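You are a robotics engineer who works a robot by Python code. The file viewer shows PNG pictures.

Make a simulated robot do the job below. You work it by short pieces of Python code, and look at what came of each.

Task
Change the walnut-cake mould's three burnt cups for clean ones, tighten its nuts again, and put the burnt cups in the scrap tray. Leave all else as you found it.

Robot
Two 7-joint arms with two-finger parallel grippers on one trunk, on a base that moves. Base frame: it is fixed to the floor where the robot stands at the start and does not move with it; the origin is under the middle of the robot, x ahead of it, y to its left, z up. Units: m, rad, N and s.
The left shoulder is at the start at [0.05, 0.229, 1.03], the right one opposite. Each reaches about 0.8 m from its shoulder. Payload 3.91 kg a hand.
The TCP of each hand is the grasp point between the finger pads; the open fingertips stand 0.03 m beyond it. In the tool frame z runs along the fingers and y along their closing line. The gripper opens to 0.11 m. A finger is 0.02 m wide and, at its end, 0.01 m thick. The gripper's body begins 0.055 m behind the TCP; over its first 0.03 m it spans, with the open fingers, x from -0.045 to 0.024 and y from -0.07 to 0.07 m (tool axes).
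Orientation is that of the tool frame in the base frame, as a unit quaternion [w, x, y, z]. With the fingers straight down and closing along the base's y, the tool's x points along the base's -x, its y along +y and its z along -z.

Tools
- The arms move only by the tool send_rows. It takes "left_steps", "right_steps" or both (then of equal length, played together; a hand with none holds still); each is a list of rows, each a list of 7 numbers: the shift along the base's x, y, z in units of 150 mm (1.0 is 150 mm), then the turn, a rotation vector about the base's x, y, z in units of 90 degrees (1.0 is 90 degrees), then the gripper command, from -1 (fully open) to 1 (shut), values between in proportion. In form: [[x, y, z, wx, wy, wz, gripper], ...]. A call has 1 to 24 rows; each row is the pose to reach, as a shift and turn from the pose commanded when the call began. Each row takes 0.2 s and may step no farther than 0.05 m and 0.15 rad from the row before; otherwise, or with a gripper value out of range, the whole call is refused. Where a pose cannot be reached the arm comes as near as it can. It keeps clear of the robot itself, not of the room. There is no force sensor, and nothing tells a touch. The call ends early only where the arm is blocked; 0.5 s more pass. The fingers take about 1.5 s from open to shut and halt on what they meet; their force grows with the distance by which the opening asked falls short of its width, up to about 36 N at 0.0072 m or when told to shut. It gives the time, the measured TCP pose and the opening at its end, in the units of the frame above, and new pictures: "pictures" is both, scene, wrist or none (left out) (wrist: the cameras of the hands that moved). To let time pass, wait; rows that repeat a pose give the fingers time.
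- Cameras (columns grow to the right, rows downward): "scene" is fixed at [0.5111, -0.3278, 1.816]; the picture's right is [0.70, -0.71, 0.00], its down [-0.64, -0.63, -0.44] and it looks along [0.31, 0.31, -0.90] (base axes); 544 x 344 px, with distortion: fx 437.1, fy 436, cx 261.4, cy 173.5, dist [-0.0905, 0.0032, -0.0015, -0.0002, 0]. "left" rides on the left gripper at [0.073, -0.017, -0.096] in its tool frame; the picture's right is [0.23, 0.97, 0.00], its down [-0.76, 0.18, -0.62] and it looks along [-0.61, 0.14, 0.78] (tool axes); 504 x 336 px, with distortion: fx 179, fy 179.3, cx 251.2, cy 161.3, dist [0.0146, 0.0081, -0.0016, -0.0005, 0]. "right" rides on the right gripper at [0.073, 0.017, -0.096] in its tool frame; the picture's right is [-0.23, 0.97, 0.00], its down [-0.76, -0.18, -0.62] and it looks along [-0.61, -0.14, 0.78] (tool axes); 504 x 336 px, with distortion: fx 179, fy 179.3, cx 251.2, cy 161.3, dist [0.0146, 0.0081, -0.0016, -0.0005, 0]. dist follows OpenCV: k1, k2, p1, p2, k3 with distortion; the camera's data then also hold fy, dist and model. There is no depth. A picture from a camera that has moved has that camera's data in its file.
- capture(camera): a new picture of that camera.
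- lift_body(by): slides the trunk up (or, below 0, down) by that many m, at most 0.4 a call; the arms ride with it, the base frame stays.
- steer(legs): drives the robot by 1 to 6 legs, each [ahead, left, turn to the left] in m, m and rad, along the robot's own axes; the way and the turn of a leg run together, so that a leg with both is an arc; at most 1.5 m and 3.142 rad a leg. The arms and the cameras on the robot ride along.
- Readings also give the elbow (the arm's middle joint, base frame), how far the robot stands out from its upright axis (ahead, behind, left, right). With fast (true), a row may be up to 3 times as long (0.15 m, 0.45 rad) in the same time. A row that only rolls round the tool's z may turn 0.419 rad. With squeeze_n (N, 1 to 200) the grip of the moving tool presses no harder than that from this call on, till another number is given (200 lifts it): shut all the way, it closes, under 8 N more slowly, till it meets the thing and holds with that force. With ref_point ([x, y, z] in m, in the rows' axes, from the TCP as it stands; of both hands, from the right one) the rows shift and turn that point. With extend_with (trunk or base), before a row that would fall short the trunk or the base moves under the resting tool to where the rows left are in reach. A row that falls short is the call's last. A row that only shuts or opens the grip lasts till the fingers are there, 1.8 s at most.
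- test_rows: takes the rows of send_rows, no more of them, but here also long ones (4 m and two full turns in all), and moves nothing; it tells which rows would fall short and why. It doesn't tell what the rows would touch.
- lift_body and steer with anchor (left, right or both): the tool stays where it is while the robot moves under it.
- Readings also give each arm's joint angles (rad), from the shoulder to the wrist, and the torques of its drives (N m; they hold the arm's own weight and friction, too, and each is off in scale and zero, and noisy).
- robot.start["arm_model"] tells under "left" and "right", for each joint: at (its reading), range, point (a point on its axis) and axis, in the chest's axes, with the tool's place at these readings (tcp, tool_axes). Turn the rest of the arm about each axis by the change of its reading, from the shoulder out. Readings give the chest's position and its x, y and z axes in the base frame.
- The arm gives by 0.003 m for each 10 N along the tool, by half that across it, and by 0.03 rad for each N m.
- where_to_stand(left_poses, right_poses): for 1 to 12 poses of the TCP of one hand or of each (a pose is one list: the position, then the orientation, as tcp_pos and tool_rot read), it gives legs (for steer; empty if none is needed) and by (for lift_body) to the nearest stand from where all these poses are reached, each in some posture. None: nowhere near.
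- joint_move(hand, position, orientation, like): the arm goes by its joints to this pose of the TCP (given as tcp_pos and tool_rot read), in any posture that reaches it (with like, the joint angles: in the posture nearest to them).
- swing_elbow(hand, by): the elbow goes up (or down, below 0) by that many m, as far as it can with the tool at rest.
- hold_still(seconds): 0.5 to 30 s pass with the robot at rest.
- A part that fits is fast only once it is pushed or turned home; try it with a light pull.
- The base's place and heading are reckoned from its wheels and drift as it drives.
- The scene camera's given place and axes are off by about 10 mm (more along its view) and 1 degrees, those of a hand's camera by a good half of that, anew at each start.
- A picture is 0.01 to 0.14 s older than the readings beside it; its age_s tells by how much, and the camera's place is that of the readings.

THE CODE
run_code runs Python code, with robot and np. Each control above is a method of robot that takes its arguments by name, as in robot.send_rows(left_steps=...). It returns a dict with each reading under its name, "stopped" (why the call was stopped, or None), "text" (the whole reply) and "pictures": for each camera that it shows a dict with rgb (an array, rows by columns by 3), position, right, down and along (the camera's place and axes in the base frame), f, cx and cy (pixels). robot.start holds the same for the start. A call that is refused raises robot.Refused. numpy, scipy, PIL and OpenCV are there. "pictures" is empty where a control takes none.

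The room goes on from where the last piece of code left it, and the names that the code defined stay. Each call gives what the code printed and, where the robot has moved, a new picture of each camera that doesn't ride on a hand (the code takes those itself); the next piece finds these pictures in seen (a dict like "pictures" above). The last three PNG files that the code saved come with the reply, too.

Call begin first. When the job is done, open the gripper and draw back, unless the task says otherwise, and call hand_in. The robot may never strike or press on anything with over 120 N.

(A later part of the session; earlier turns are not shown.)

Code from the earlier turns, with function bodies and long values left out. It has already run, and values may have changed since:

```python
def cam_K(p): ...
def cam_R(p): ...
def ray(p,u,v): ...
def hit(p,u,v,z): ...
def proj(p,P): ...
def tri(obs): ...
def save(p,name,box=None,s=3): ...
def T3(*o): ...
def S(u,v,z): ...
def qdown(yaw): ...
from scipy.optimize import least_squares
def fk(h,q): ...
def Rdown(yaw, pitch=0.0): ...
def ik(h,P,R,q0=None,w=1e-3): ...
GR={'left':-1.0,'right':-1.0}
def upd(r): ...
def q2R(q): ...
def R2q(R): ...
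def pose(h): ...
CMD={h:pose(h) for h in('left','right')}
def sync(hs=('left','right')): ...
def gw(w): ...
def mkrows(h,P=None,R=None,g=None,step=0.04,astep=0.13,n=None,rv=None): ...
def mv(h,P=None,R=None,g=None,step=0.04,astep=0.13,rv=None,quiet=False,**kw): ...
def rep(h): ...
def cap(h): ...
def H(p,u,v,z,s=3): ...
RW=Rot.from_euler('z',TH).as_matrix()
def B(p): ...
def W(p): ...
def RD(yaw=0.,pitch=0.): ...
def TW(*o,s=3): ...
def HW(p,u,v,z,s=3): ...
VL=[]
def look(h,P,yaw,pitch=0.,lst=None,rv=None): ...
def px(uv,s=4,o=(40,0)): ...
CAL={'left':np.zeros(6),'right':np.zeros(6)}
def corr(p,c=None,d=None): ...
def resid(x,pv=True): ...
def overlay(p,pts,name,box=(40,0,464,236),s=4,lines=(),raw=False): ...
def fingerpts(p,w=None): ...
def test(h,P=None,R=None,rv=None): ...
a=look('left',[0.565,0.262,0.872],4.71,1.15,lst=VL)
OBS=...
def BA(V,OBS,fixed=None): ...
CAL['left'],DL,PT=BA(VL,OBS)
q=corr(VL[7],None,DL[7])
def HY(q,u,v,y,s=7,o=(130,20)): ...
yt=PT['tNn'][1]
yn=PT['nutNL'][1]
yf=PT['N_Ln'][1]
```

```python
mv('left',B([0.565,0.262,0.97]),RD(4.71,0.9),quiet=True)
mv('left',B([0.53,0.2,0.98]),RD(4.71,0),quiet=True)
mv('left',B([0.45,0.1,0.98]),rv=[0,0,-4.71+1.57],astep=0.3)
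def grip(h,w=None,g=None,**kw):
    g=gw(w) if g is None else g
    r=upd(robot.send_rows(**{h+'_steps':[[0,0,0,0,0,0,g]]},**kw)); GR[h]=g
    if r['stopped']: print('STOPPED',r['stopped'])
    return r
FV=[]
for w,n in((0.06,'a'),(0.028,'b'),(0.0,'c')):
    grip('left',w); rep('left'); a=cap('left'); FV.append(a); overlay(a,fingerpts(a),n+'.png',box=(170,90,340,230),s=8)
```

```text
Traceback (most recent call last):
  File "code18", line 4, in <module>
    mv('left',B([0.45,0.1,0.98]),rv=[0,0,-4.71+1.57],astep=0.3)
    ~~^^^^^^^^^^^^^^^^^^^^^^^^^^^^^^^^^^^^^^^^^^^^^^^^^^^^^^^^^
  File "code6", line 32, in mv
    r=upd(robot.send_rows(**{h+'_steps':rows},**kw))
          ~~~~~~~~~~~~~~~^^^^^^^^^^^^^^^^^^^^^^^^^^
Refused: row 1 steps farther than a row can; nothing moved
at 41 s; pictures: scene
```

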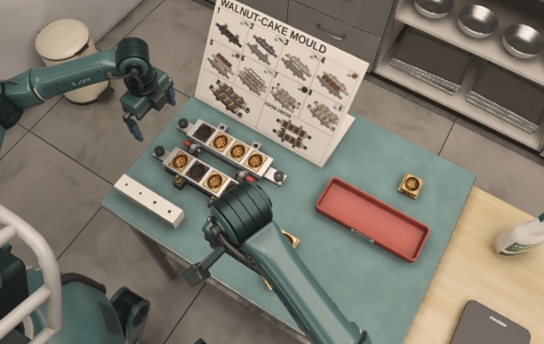

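```python
mv('left',B([0.45,0.1,0.98]),rv=[0,0,-4.71+1.57],astep=0.14)
def grip(h,w=None,g=None,**kw):
    g=gw(w) if g is None else g
    r=upd(robot.send_rows(**{h+'_steps':[[0,0,0,0,0,0,g]]},**kw)); GR[h]=g
    if r['stopped']: print('STOPPED',r['stopped'])
    return r
FV=[]
for w,n in((0.06,'a'),(0.028,'b'),(0.0,'c')):
    grip('left',w); rep('left'); a=cap('left'); FV.append(a); overlay(a,fingerpts(a),n+'.png',box=(170,90,340,230),s=8)
```

```text
left t 46.1 p [0.7093 0.144  0.9793] err [-0.  -0.1 -0.7] rerr [-0.003  0.003 -0.001] w 0.11 q [ 1.55  0.52 -1.38  1.73 -1.55  1.76 -0.37] tq [20.12, -1.07, 3.65, -0.73, -0.08, -0.07, -0.11]
left t 47.0 p [0.7095 0.1437 0.9793] err [ 0.2 -0.4 -0.7] rerr [-0.003 -0.    -0.001] w 0.0597 q [ 1.56  0.52 -1.38  1.73 -1.55  1.76 -0.37] tq [19.78, -0.3, 4.24, -0.53, 0.11, -0.06, -0.1]
left t 47.8 p [0.7095 0.1437 0.9793] err [ 0.2 -0.4 -0.7] rerr [-0.003 -0.    -0.   ] w 0.0278 q [ 1.56  0.52 -1.38  1.73 -1.55  1.76 -0.37] tq [20.36, -0.93, 4.29, -0.42, 0.13, -0.07, -0.12]
left t 48.6 p [0.7095 0.1437 0.9793] err [ 0.2 -0.4 -0.7] rerr [-0.003 -0.    -0.   ] w 0.0001 q [ 1.56  0.52 -1.38  1.73 -1.55  1.76 -0.37] tq [19.96, -0.72, 3.68, -0.38, 0.12, -0.01, -0.1]
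at 49 s; pictures: scene, a.png, b.png, c.png
```

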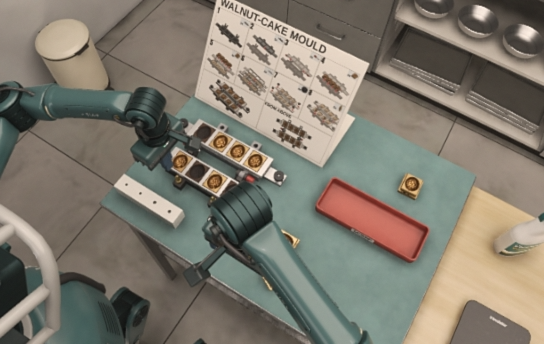

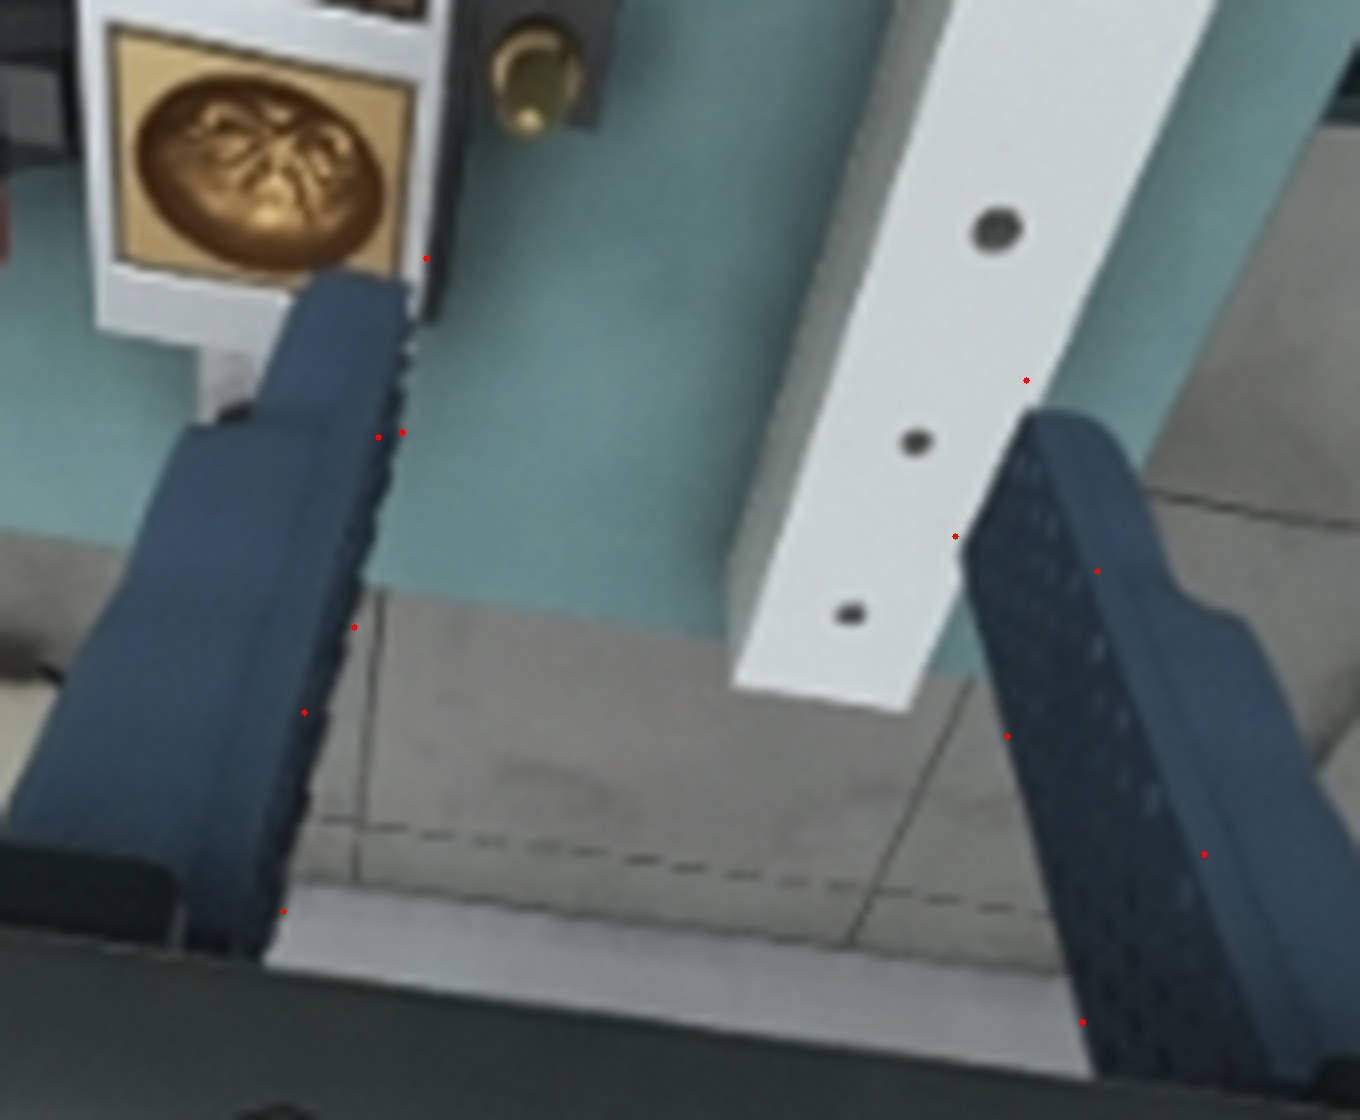

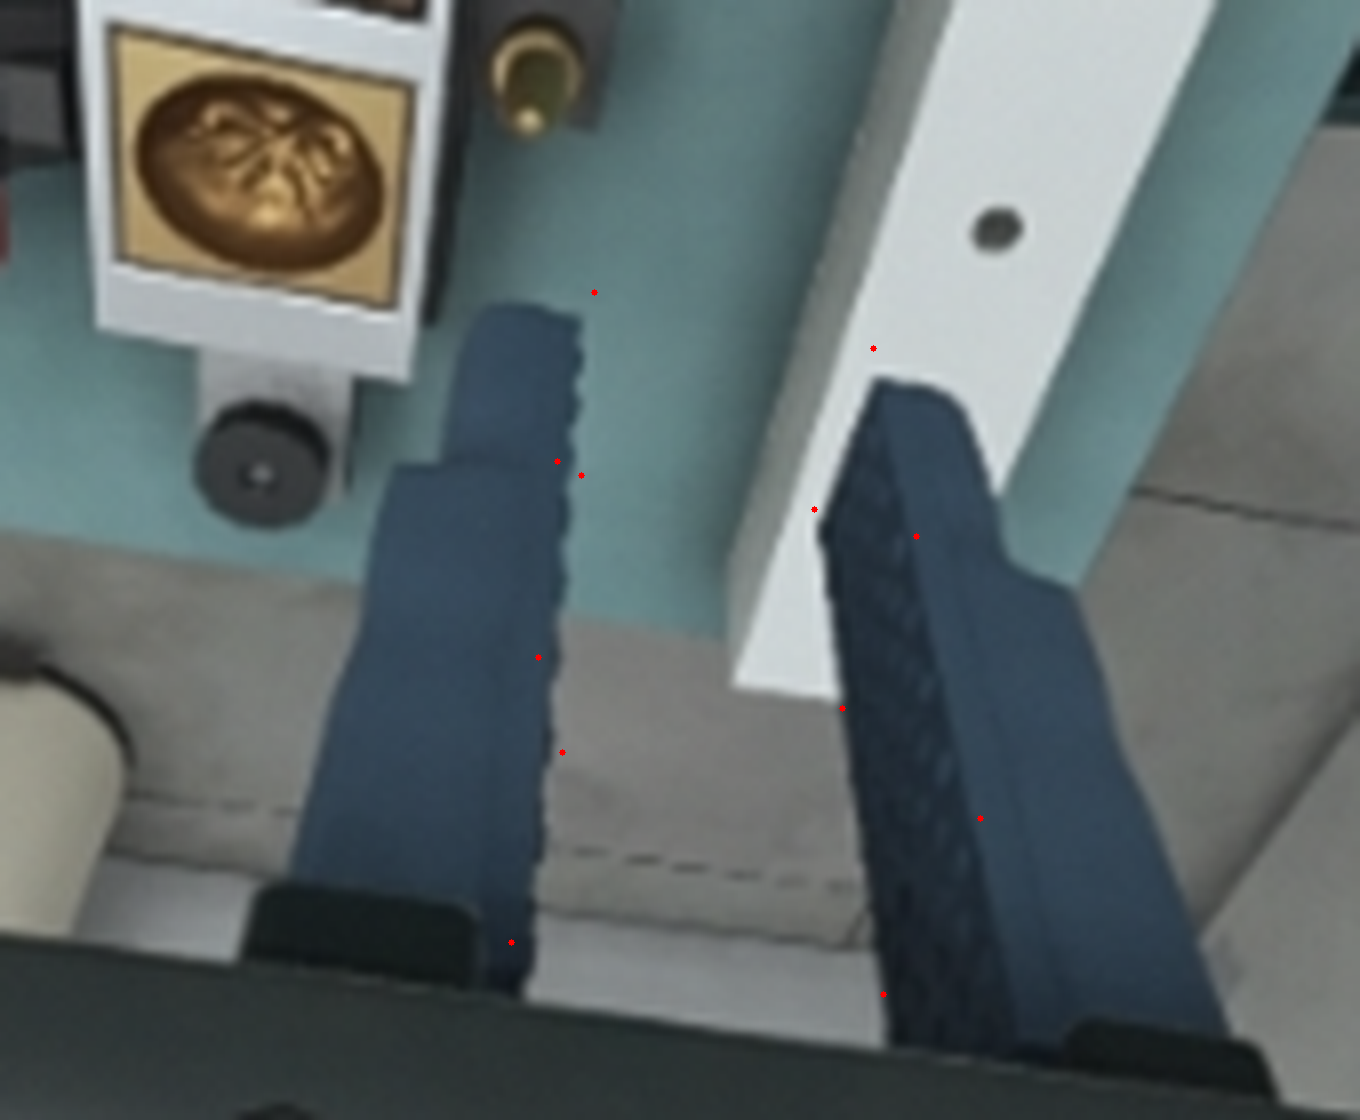

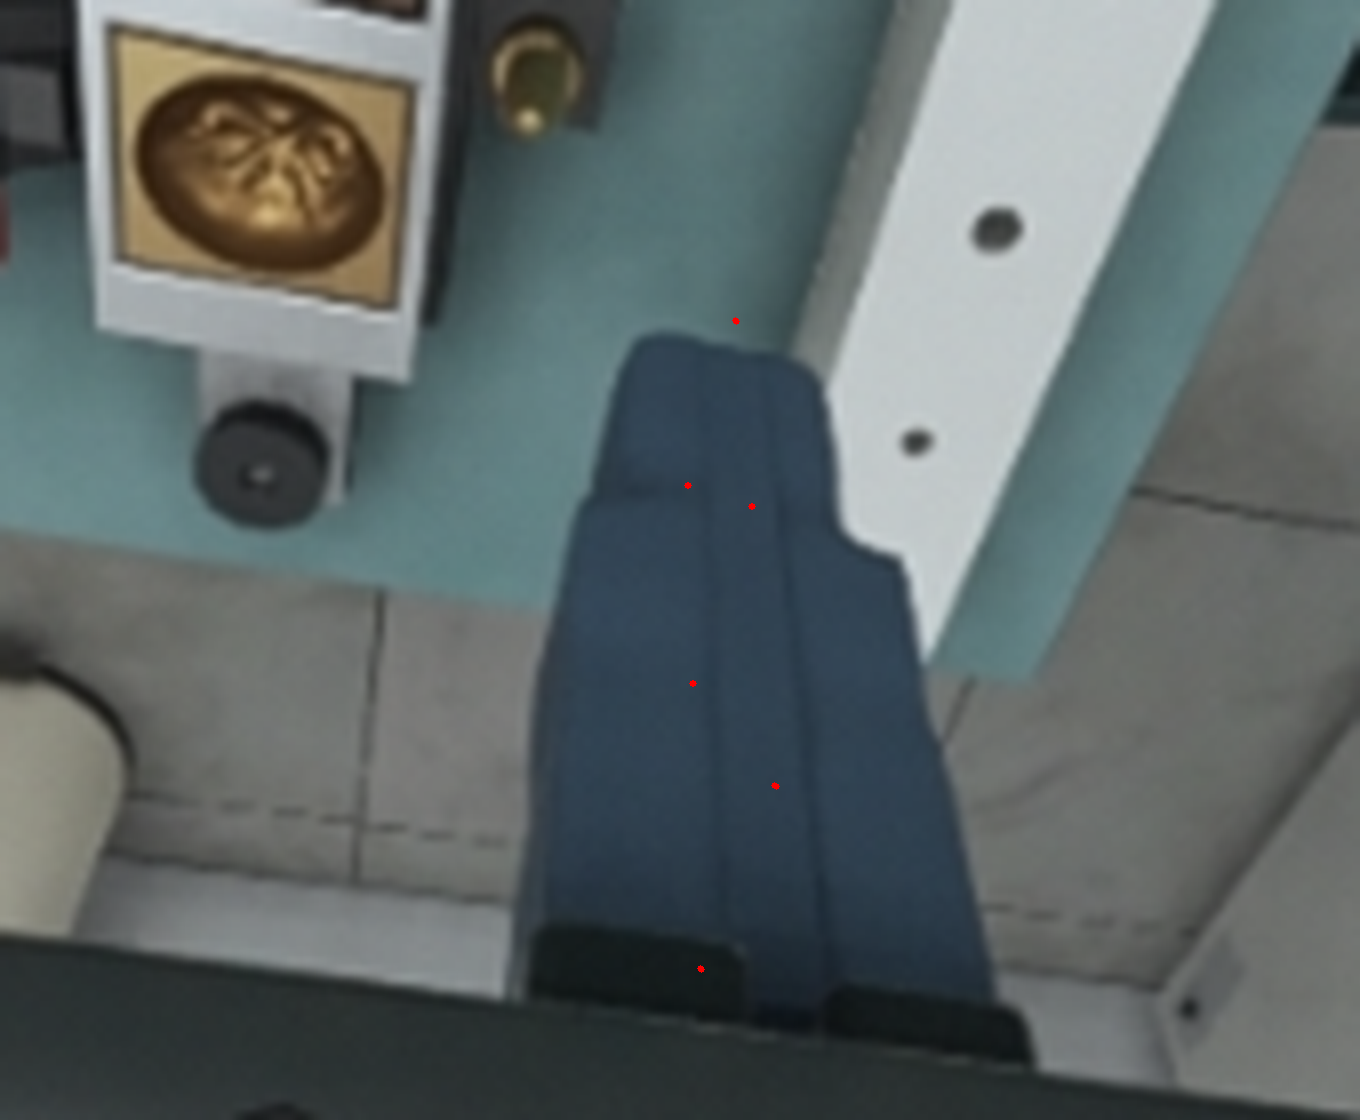

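```python
for p in VL+FV:
    P,R=p['tcp']; print((R.T@(np.array(p['position'])-P)*1000).round(1), (R.T@cam_R(p))[:,2].round(4),(R.T@cam_R(p))[:,0].round(4),p['age_s'])
r=robot.capture(camera='left'); print(r.keys())
for i in range(4):
    r=upd(robot.hold_still(seconds=0.5)); c=cap('left'); print(r['left_tcp_pos'],r['left_tool_rot'],c['position'],c['along'],r['chest position'],r['left_joint torques'])
```

```text
[ 70.6 -15.4 -96.8] [-0.6064  0.143   0.7821] [ 0.2281  0.9736 -0.0012] 0.035
[ 73.1 -15.3 -95.4] [-0.6067  0.1438  0.7817] [ 0.2271  0.9739 -0.003 ] 0.035
[ 72.1 -15.1 -97.2] [-0.6075  0.1409  0.7818] [0.2278 0.9737 0.0016] 0.036
[ 71.7 -16.7 -97.1] [-0.6078  0.145   0.7808] [ 0.2305  0.9731 -0.0013] 0.02
[ 72.6 -18.2 -96. ] [-0.6052  0.1419  0.7833] [ 0.2266  0.974  -0.0013] 0.037
[ 73.6 -17.5 -97. ] [-0.6075  0.1384  0.7821] [0.2241 0.9745 0.0016] 0.021
[ 73.2 -18.3 -97.1] [-0.6058  0.1421  0.7828] [ 0.2266  0.974  -0.0014] 0.038
[ 74.5 -18.2 -96.9] [-0.6078  0.1426  0.7811] [ 0.2266  0.9739 -0.0015] 0.038
[ 71.1 -17.  -96. ] [-0.6095  0.1428  0.7798] [ 0.2271  0.9739 -0.001 ] 0.013
[ 71.  -17.1 -96. ] [-0.6096  0.1423  0.7798] [ 0.2261  0.974  -0.0011] 0.013
[ 71.  -17.1 -96. ] [-0.6096  0.1423  0.7798] [ 0.2261  0.9741 -0.0011] 0.013
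dict_keys(['stopped', 'text', 'taken', 'pictures'])
[0.7095, 0.1437, 0.9793] [0.001, 0.781, -0.625, 0.001] [0.7417 0.0784 1.0755] [-0.2721  0.5613 -0.7815] [0.2923, -0.0515, 1.1139] [19.9, -0.67, 4.25, -0.46, 0.09, -0.05, -0.1]
[0.7095, 0.1437, 0.9793] [0.001, 0.781, -0.625, 0.001] [0.7417 0.0784 1.0755] [-0.2722  0.5613 -0.7815] [0.2923, -0.0515, 1.1139] [20.06, -0.53, 3.88, -0.34, 0.17, -0.01, -0.13]
[0.7095, 0.1437, 0.9793] [0.001, 0.781, -0.625, 0.001] [0.7417 0.0784 1.0755] [-0.2722  0.5613 -0.7815] [0.2923, -0.0515, 1.1139] [20.17, -0.81, 3.91, -0.46, 0.08, -0.05, -0.13]
[0.7095, 0.1437, 0.9793] [0.001, 0.781, -0.625, 0.001] [0.7417 0.0784 1.0755] [-0.2721  0.5613 -0.7815] [0.2923, -0.0515, 1.1139] [19.9, -0.82, 4.0, -0.51, 0.07, -0.03, -0.13]
at 51 s; pictures: scene
```

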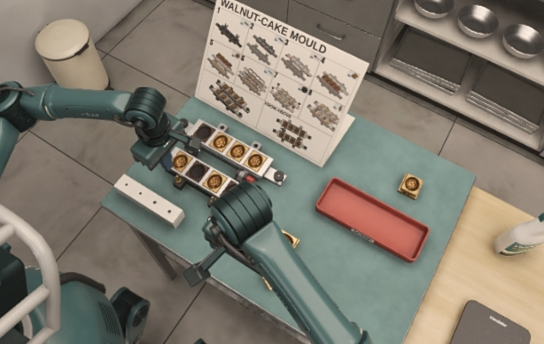

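```python
cm=[([0.55,0.16,0.95],0,0),([0.52,0,0.95],0,0),([0.47,0.12,0.93],0,.3),([0.57,0.05,0.97],1.57,0),([0.54,0.08,0.98],3.14,0),([0.57,0.15,0.97],4.71,0),([0.565,0.225,0.905],4.71,.9),([0.565,0.262,0.872],4.71,1.15),([0.45,0.1,0.98],1.57,0)]
Rs=[];ts=[]
for p,(c,y,pi) in zip(VL+FV[:1],cm):
    R=RD(y,pi); Rs.append(R.T@cam_R(p)); ts.append(R.T@(np.array(p['position'])-B(c)))
    print((ts[-1]*1000).round(1),Rs[-1][:,2].round(4),Rs[-1][:,0].round(4),' reading err',((W(p['tcp'][0])-c)*1000).round(1),'camderived',((W(np.array(p['position'])-R@[0.073,-0.017,-0.096])-c)*1000).round(1))
print(np.mean(ts,0))
```

```text
[ 69.7 -16.3 -95.5] [-0.6067  0.1464  0.7813] [ 0.2285  0.9735 -0.005 ]  reading err [ 0.9 -0.5 -1.2] camderived [ 3.3  0.7 -0.5]
[ 71.1 -14.5 -96.5] [-0.607   0.1472  0.7809] [ 0.2275  0.9738 -0.0068]  reading err [2.1 1.2 1.2] camderived [1.9 2.5 0.5]
[ 73.1 -17.2 -96.4] [-0.6072  0.1421  0.7818] [ 0.2263  0.9741 -0.0013]  reading err [-0.8 -1.9 -1.1] camderived [-0.2 -0.2  0.4]
[ 71.1 -19.1 -97.7] [-0.6083  0.1493  0.7796] [ 0.2303  0.9731 -0.0066]  reading err [1.8 0.6 0.7] camderived [2.1 1.9 1.7]
[ 73.2 -18.5 -96.6] [-0.6038  0.1437  0.7841] [ 0.2266  0.974  -0.0039]  reading err [0.7 0.1 0.5] camderived [0.2 1.5 0.6]
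[ 74.5 -16.8 -96.4] [-0.6056  0.1439  0.7826] [ 0.2255  0.9742 -0.0047]  reading err [ 1.4  1.2 -0.7] camderived [0.3 1.5 0.4]
[ 73.2 -19.7 -97.4] [-0.6089  0.1417  0.7805] [ 2.258e-01  9.742e-01 -6.000e-04]  reading err [-1.5  0.2  0.6] camderived [-2.7  1.2  0.7]
[  73.6  -19.1 -100. ] [-0.6073  0.1412  0.7818] [ 0.222   0.975  -0.0036]  reading err [-1.   2.4  2. ] camderived [-2.1  3.9  1.1]
[ 71.3 -17.  -95.5] [-0.6075  0.1422  0.7815] [ 0.2256  0.9742 -0.0019]  reading err [ 0.1 -0.5 -0.7] camderived [ 0.   1.7 -0.5]
[ 0.07229947 -0.01758114 -0.09688252]
at 51 s; pictures: none, as the robot has not moved
```

```python
grip('left',0.11)
mv('left',B([0.42,0.27,1.02]),RD(0,0),astep=0.14)
cmdW={h:(W(CMD[h][0]),CMD[h][1]) for h in CMD}
r=upd(robot.steer(legs=[[0.06,0,0]])); sync(); print(r['text'])
VR=[]
a=look('right',[0.52,-0.15,0.98],0,lst=VR); save(a,'a.png',box=(40,0,464,236),s=4)
a=look('right',[0.54,-0.03,0.95],0,lst=VR); save(a,'b.png',box=(40,0,464,236),s=4)
a=look('right',[0.57,-0.02,0.97],-1.57,lst=VR); save(a,'c.png',box=(40,0,464,236),s=4)
```

```text
left t 55.2 p [0.6444 0.3039 1.022 ] err [1.8 0.6 2. ] rerr [-0.002 -0.002 -0.004] w 0.1093 q [ 1.62  1.01 -1.31  1.9  -1.44  1.85 -2.24] tq [15.42, -1.49, 3.86, -1.19, 0.15, 0.11, -0.02]
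clock: 56.4
left_tcp_pos: [0.702, 0.318, 1.022]
left_tool_rot: [0.0, -0.11, 0.994, 0.0]
left_width: 0.1093
left_joint angles: [1.625, 1.012, -1.307, 1.897, -1.442, 1.854, -2.238]
left_joint torques: [16.27, -0.56, 3.84, -0.81, 0.08, -0.06, -0.1]
left_elbow: [0.4684, 0.4845, 1.1274]
right_tcp_pos: [0.7171, -0.16, 1.1294]
right_tool_rot: [-0.003, -0.111, 0.994, 0.002]
right_width: 0.1098
right_joint angles: [2.108, 0.918, -1.45, 2.056, -1.0, 1.876, -1.89]
right_joint torques: [8.63, -3.15, 4.09, -2.44, 0.17, 0.33, -0.07]
right_elbow: [0.6723, -0.4394, 1.2156]
trunk travel left (down, up): [-0.331, 0.172]
robot x, y, heading: [0.3507, -0.0345, 0.227]
stands out: [0.471, 0.295, 0.549, 0.525]
chest position: [0.3514, -0.0375, 1.1103]
chest axes: [[0.9747, 0.2237, -0.0004], [-0.2237, 0.9747, 0.0], [0.0004, 0.0001, 1.0]]
right t 58.7 p [ 0.8316 -0.0827  0.979 ] err [-1.1  1.6 -1. ] rerr [ 0.002 -0.002  0.   ] w 0.1098 q [ 1.78  0.67 -1.65  1.76 -1.4   1.58 -2.05] tq [12.3, -1.34, 5.81, -0.73, 0.22, 0.3, -0.07]
right t 60.5 p [0.8268 0.039  0.9499] err [ 1.   1.9 -0.1] rerr [ 0.002 -0.002  0.   ] w 0.1098 q [ 1.71  0.3  -1.67  1.5  -1.43  1.52 -1.95] tq [14.16, -0.89, 6.09, -0.74, 0.22, 0.32, -0.02]
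right t 63.9 p [0.8523 0.0542 0.9699] err [-0.5  0.7 -0.1] rerr [-0.003  0.002  0.003] w 0.1098 q [ 1.78  0.22 -1.73  1.32 -1.34  1.52 -0.49] tq [14.22, -0.91, 6.04, -1.14, 0.16, 0.3, -0.11]
at 64 s; pictures: scene, a.png, b.png, c.png
```

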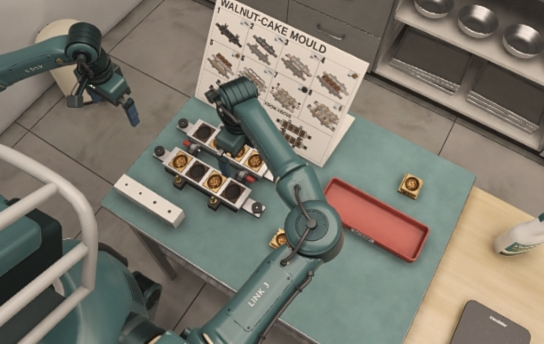

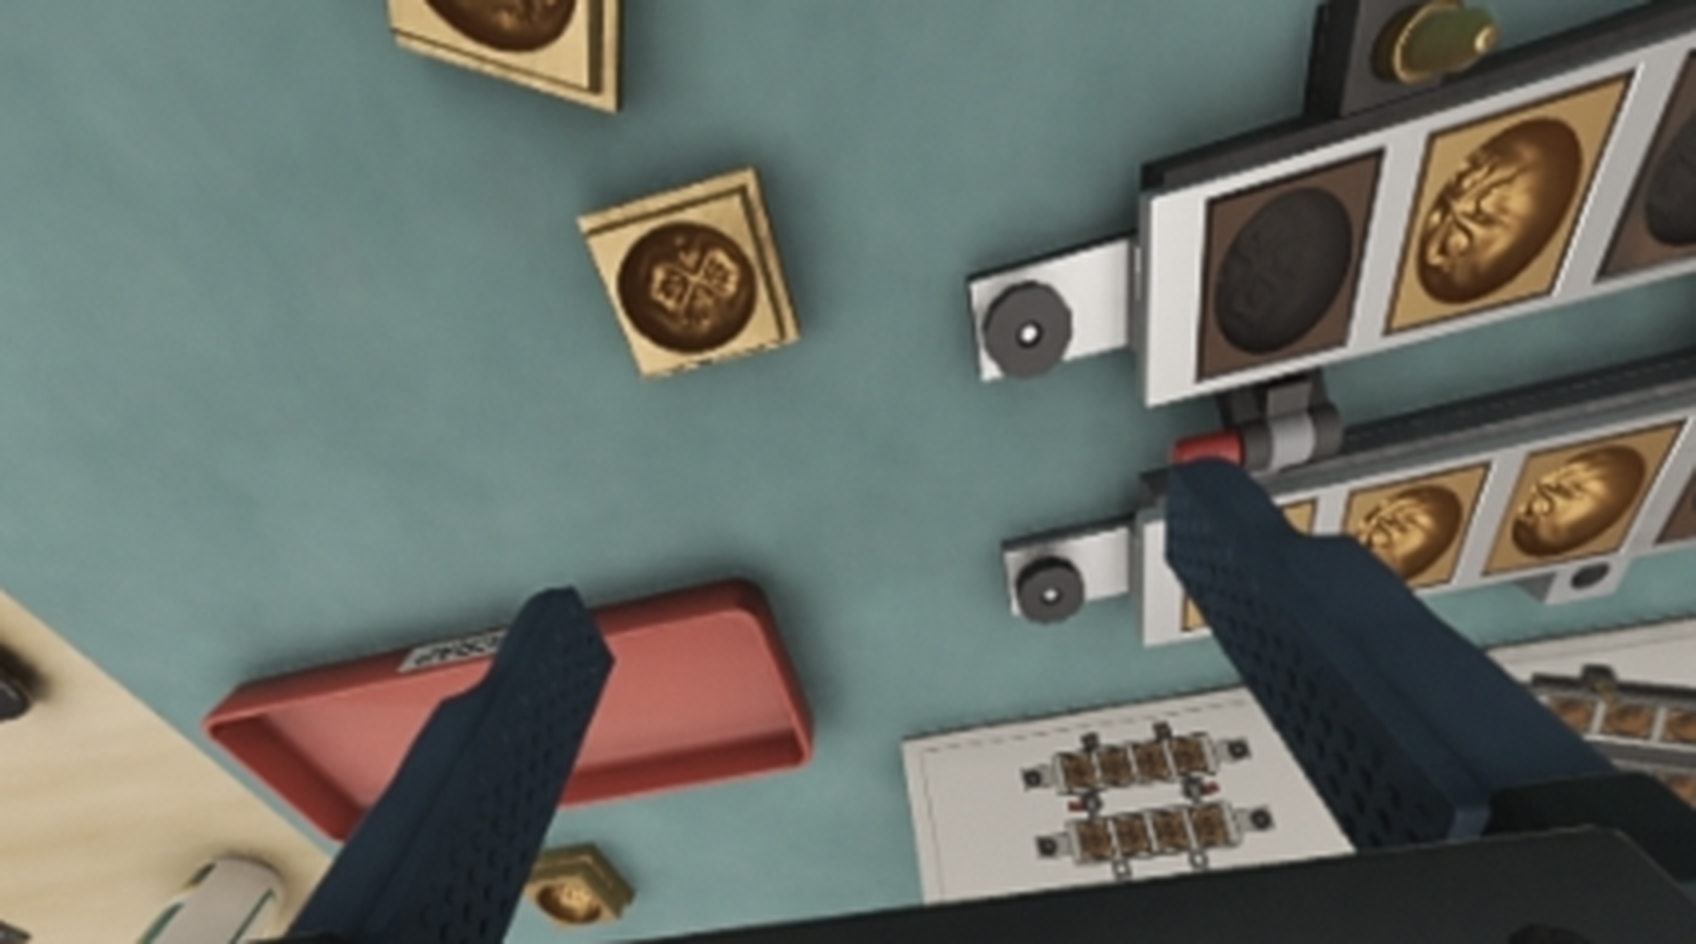

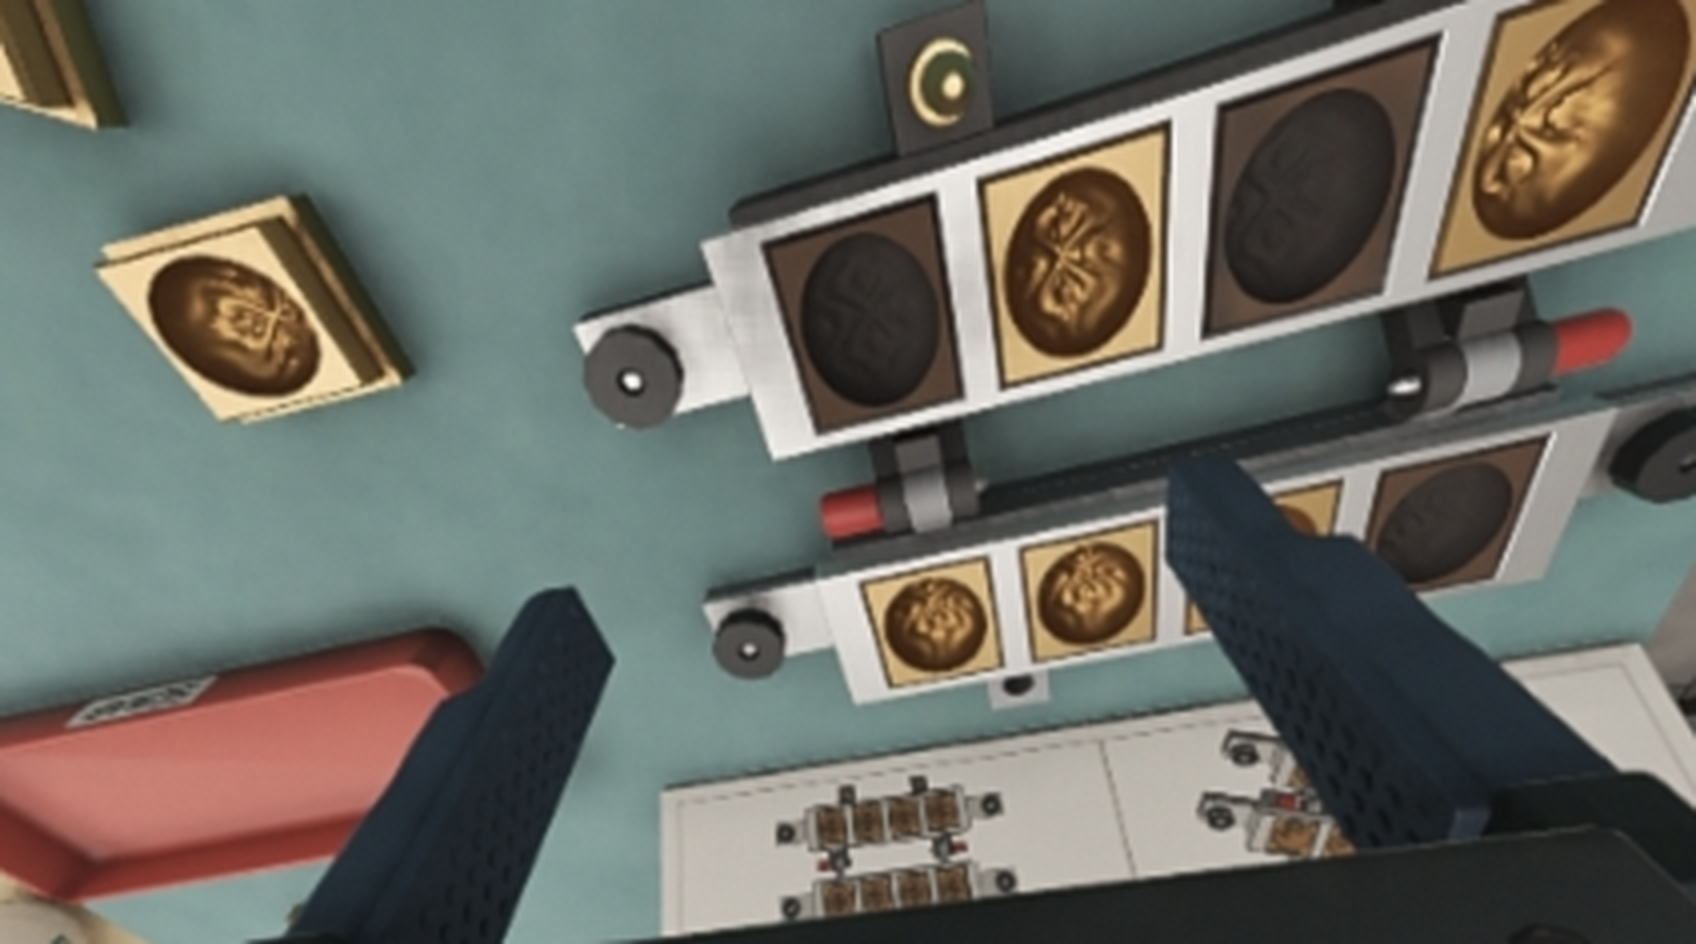

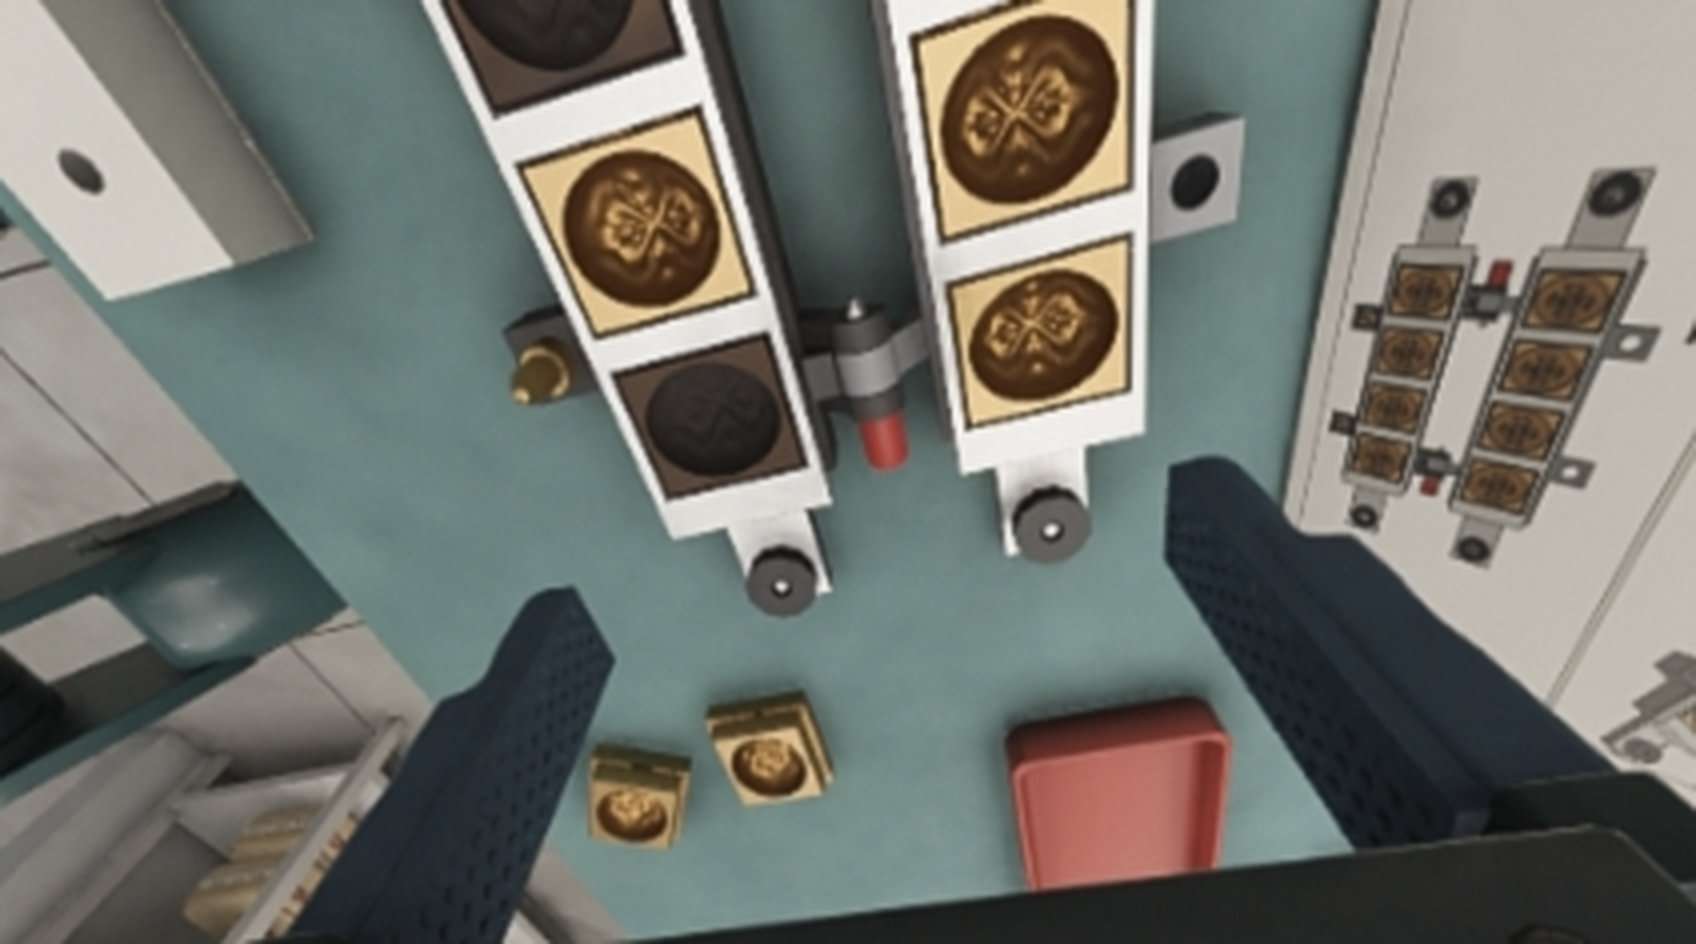

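```python
a=look('right',[0.54,-0.03,0.98],-3.14,lst=VR); save(a,'a.png',box=(40,0,464,236),s=4)
a=look('right',[0.57,-0.06,0.96],-4.71,lst=VR); save(a,'b.png',box=(40,0,464,236),s=4)
test('right',B([0.575,-0.11,0.95]),RD(-4.71,0.8))
mv('right',B([0.575,-0.11,0.97]),RD(-4.71,0.8))
a=look('right',[0.575,-0.10,0.915],-4.71,0.8,lst=VR); save(a,'c.png',box=(40,0,464,236),s=4)
```

```text
right t 67.3 p [0.8252 0.0374 0.9791] err [-0.6  0.3 -0.9] rerr [-0.003  0.008 -0.001] w 0.1098 q [ 1.89  0.28 -1.83  1.48 -1.24  1.44  1.14] tq [13.24, -0.76, 5.57, -1.81, 0.16, 0.35, -0.12]
right t 70.8 p [0.8617 0.0151 0.96  ] err [0.1 0.6 0. ] rerr [ 0.007  0.002 -0.001] w 0.1098 q [ 1.96  0.28 -2.02  1.42 -1.14  1.32  2.57] tq [13.94, -0.88, 5.22, -2.06, 0.2, 0.46, -0.13]
every row is in reach
right t 72.7 p [ 0.8788 -0.0318  0.9705] err [1.3 1.4 0.5] rerr [0.    0.004 0.   ] w 0.1098 q [ 1.65  0.79 -1.72  1.54 -0.83  1.    2.08] tq [13.29, -2.05, 6.48, -0.53, 0.71, 0.08, -0.08]
right t 74.1 p [ 0.8776 -0.0226  0.9156] err [2.3 0.8 0.6] rerr [ 0.006 -0.003  0.   ] w 0.1098 q [ 1.55  0.76 -1.74  1.52 -0.86  0.91  2.02] tq [13.69, -0.71, 6.4, -0.42, 0.65, 0.08, -0.09]
at 74 s; pictures: scene, a.png, b.png, c.png
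```

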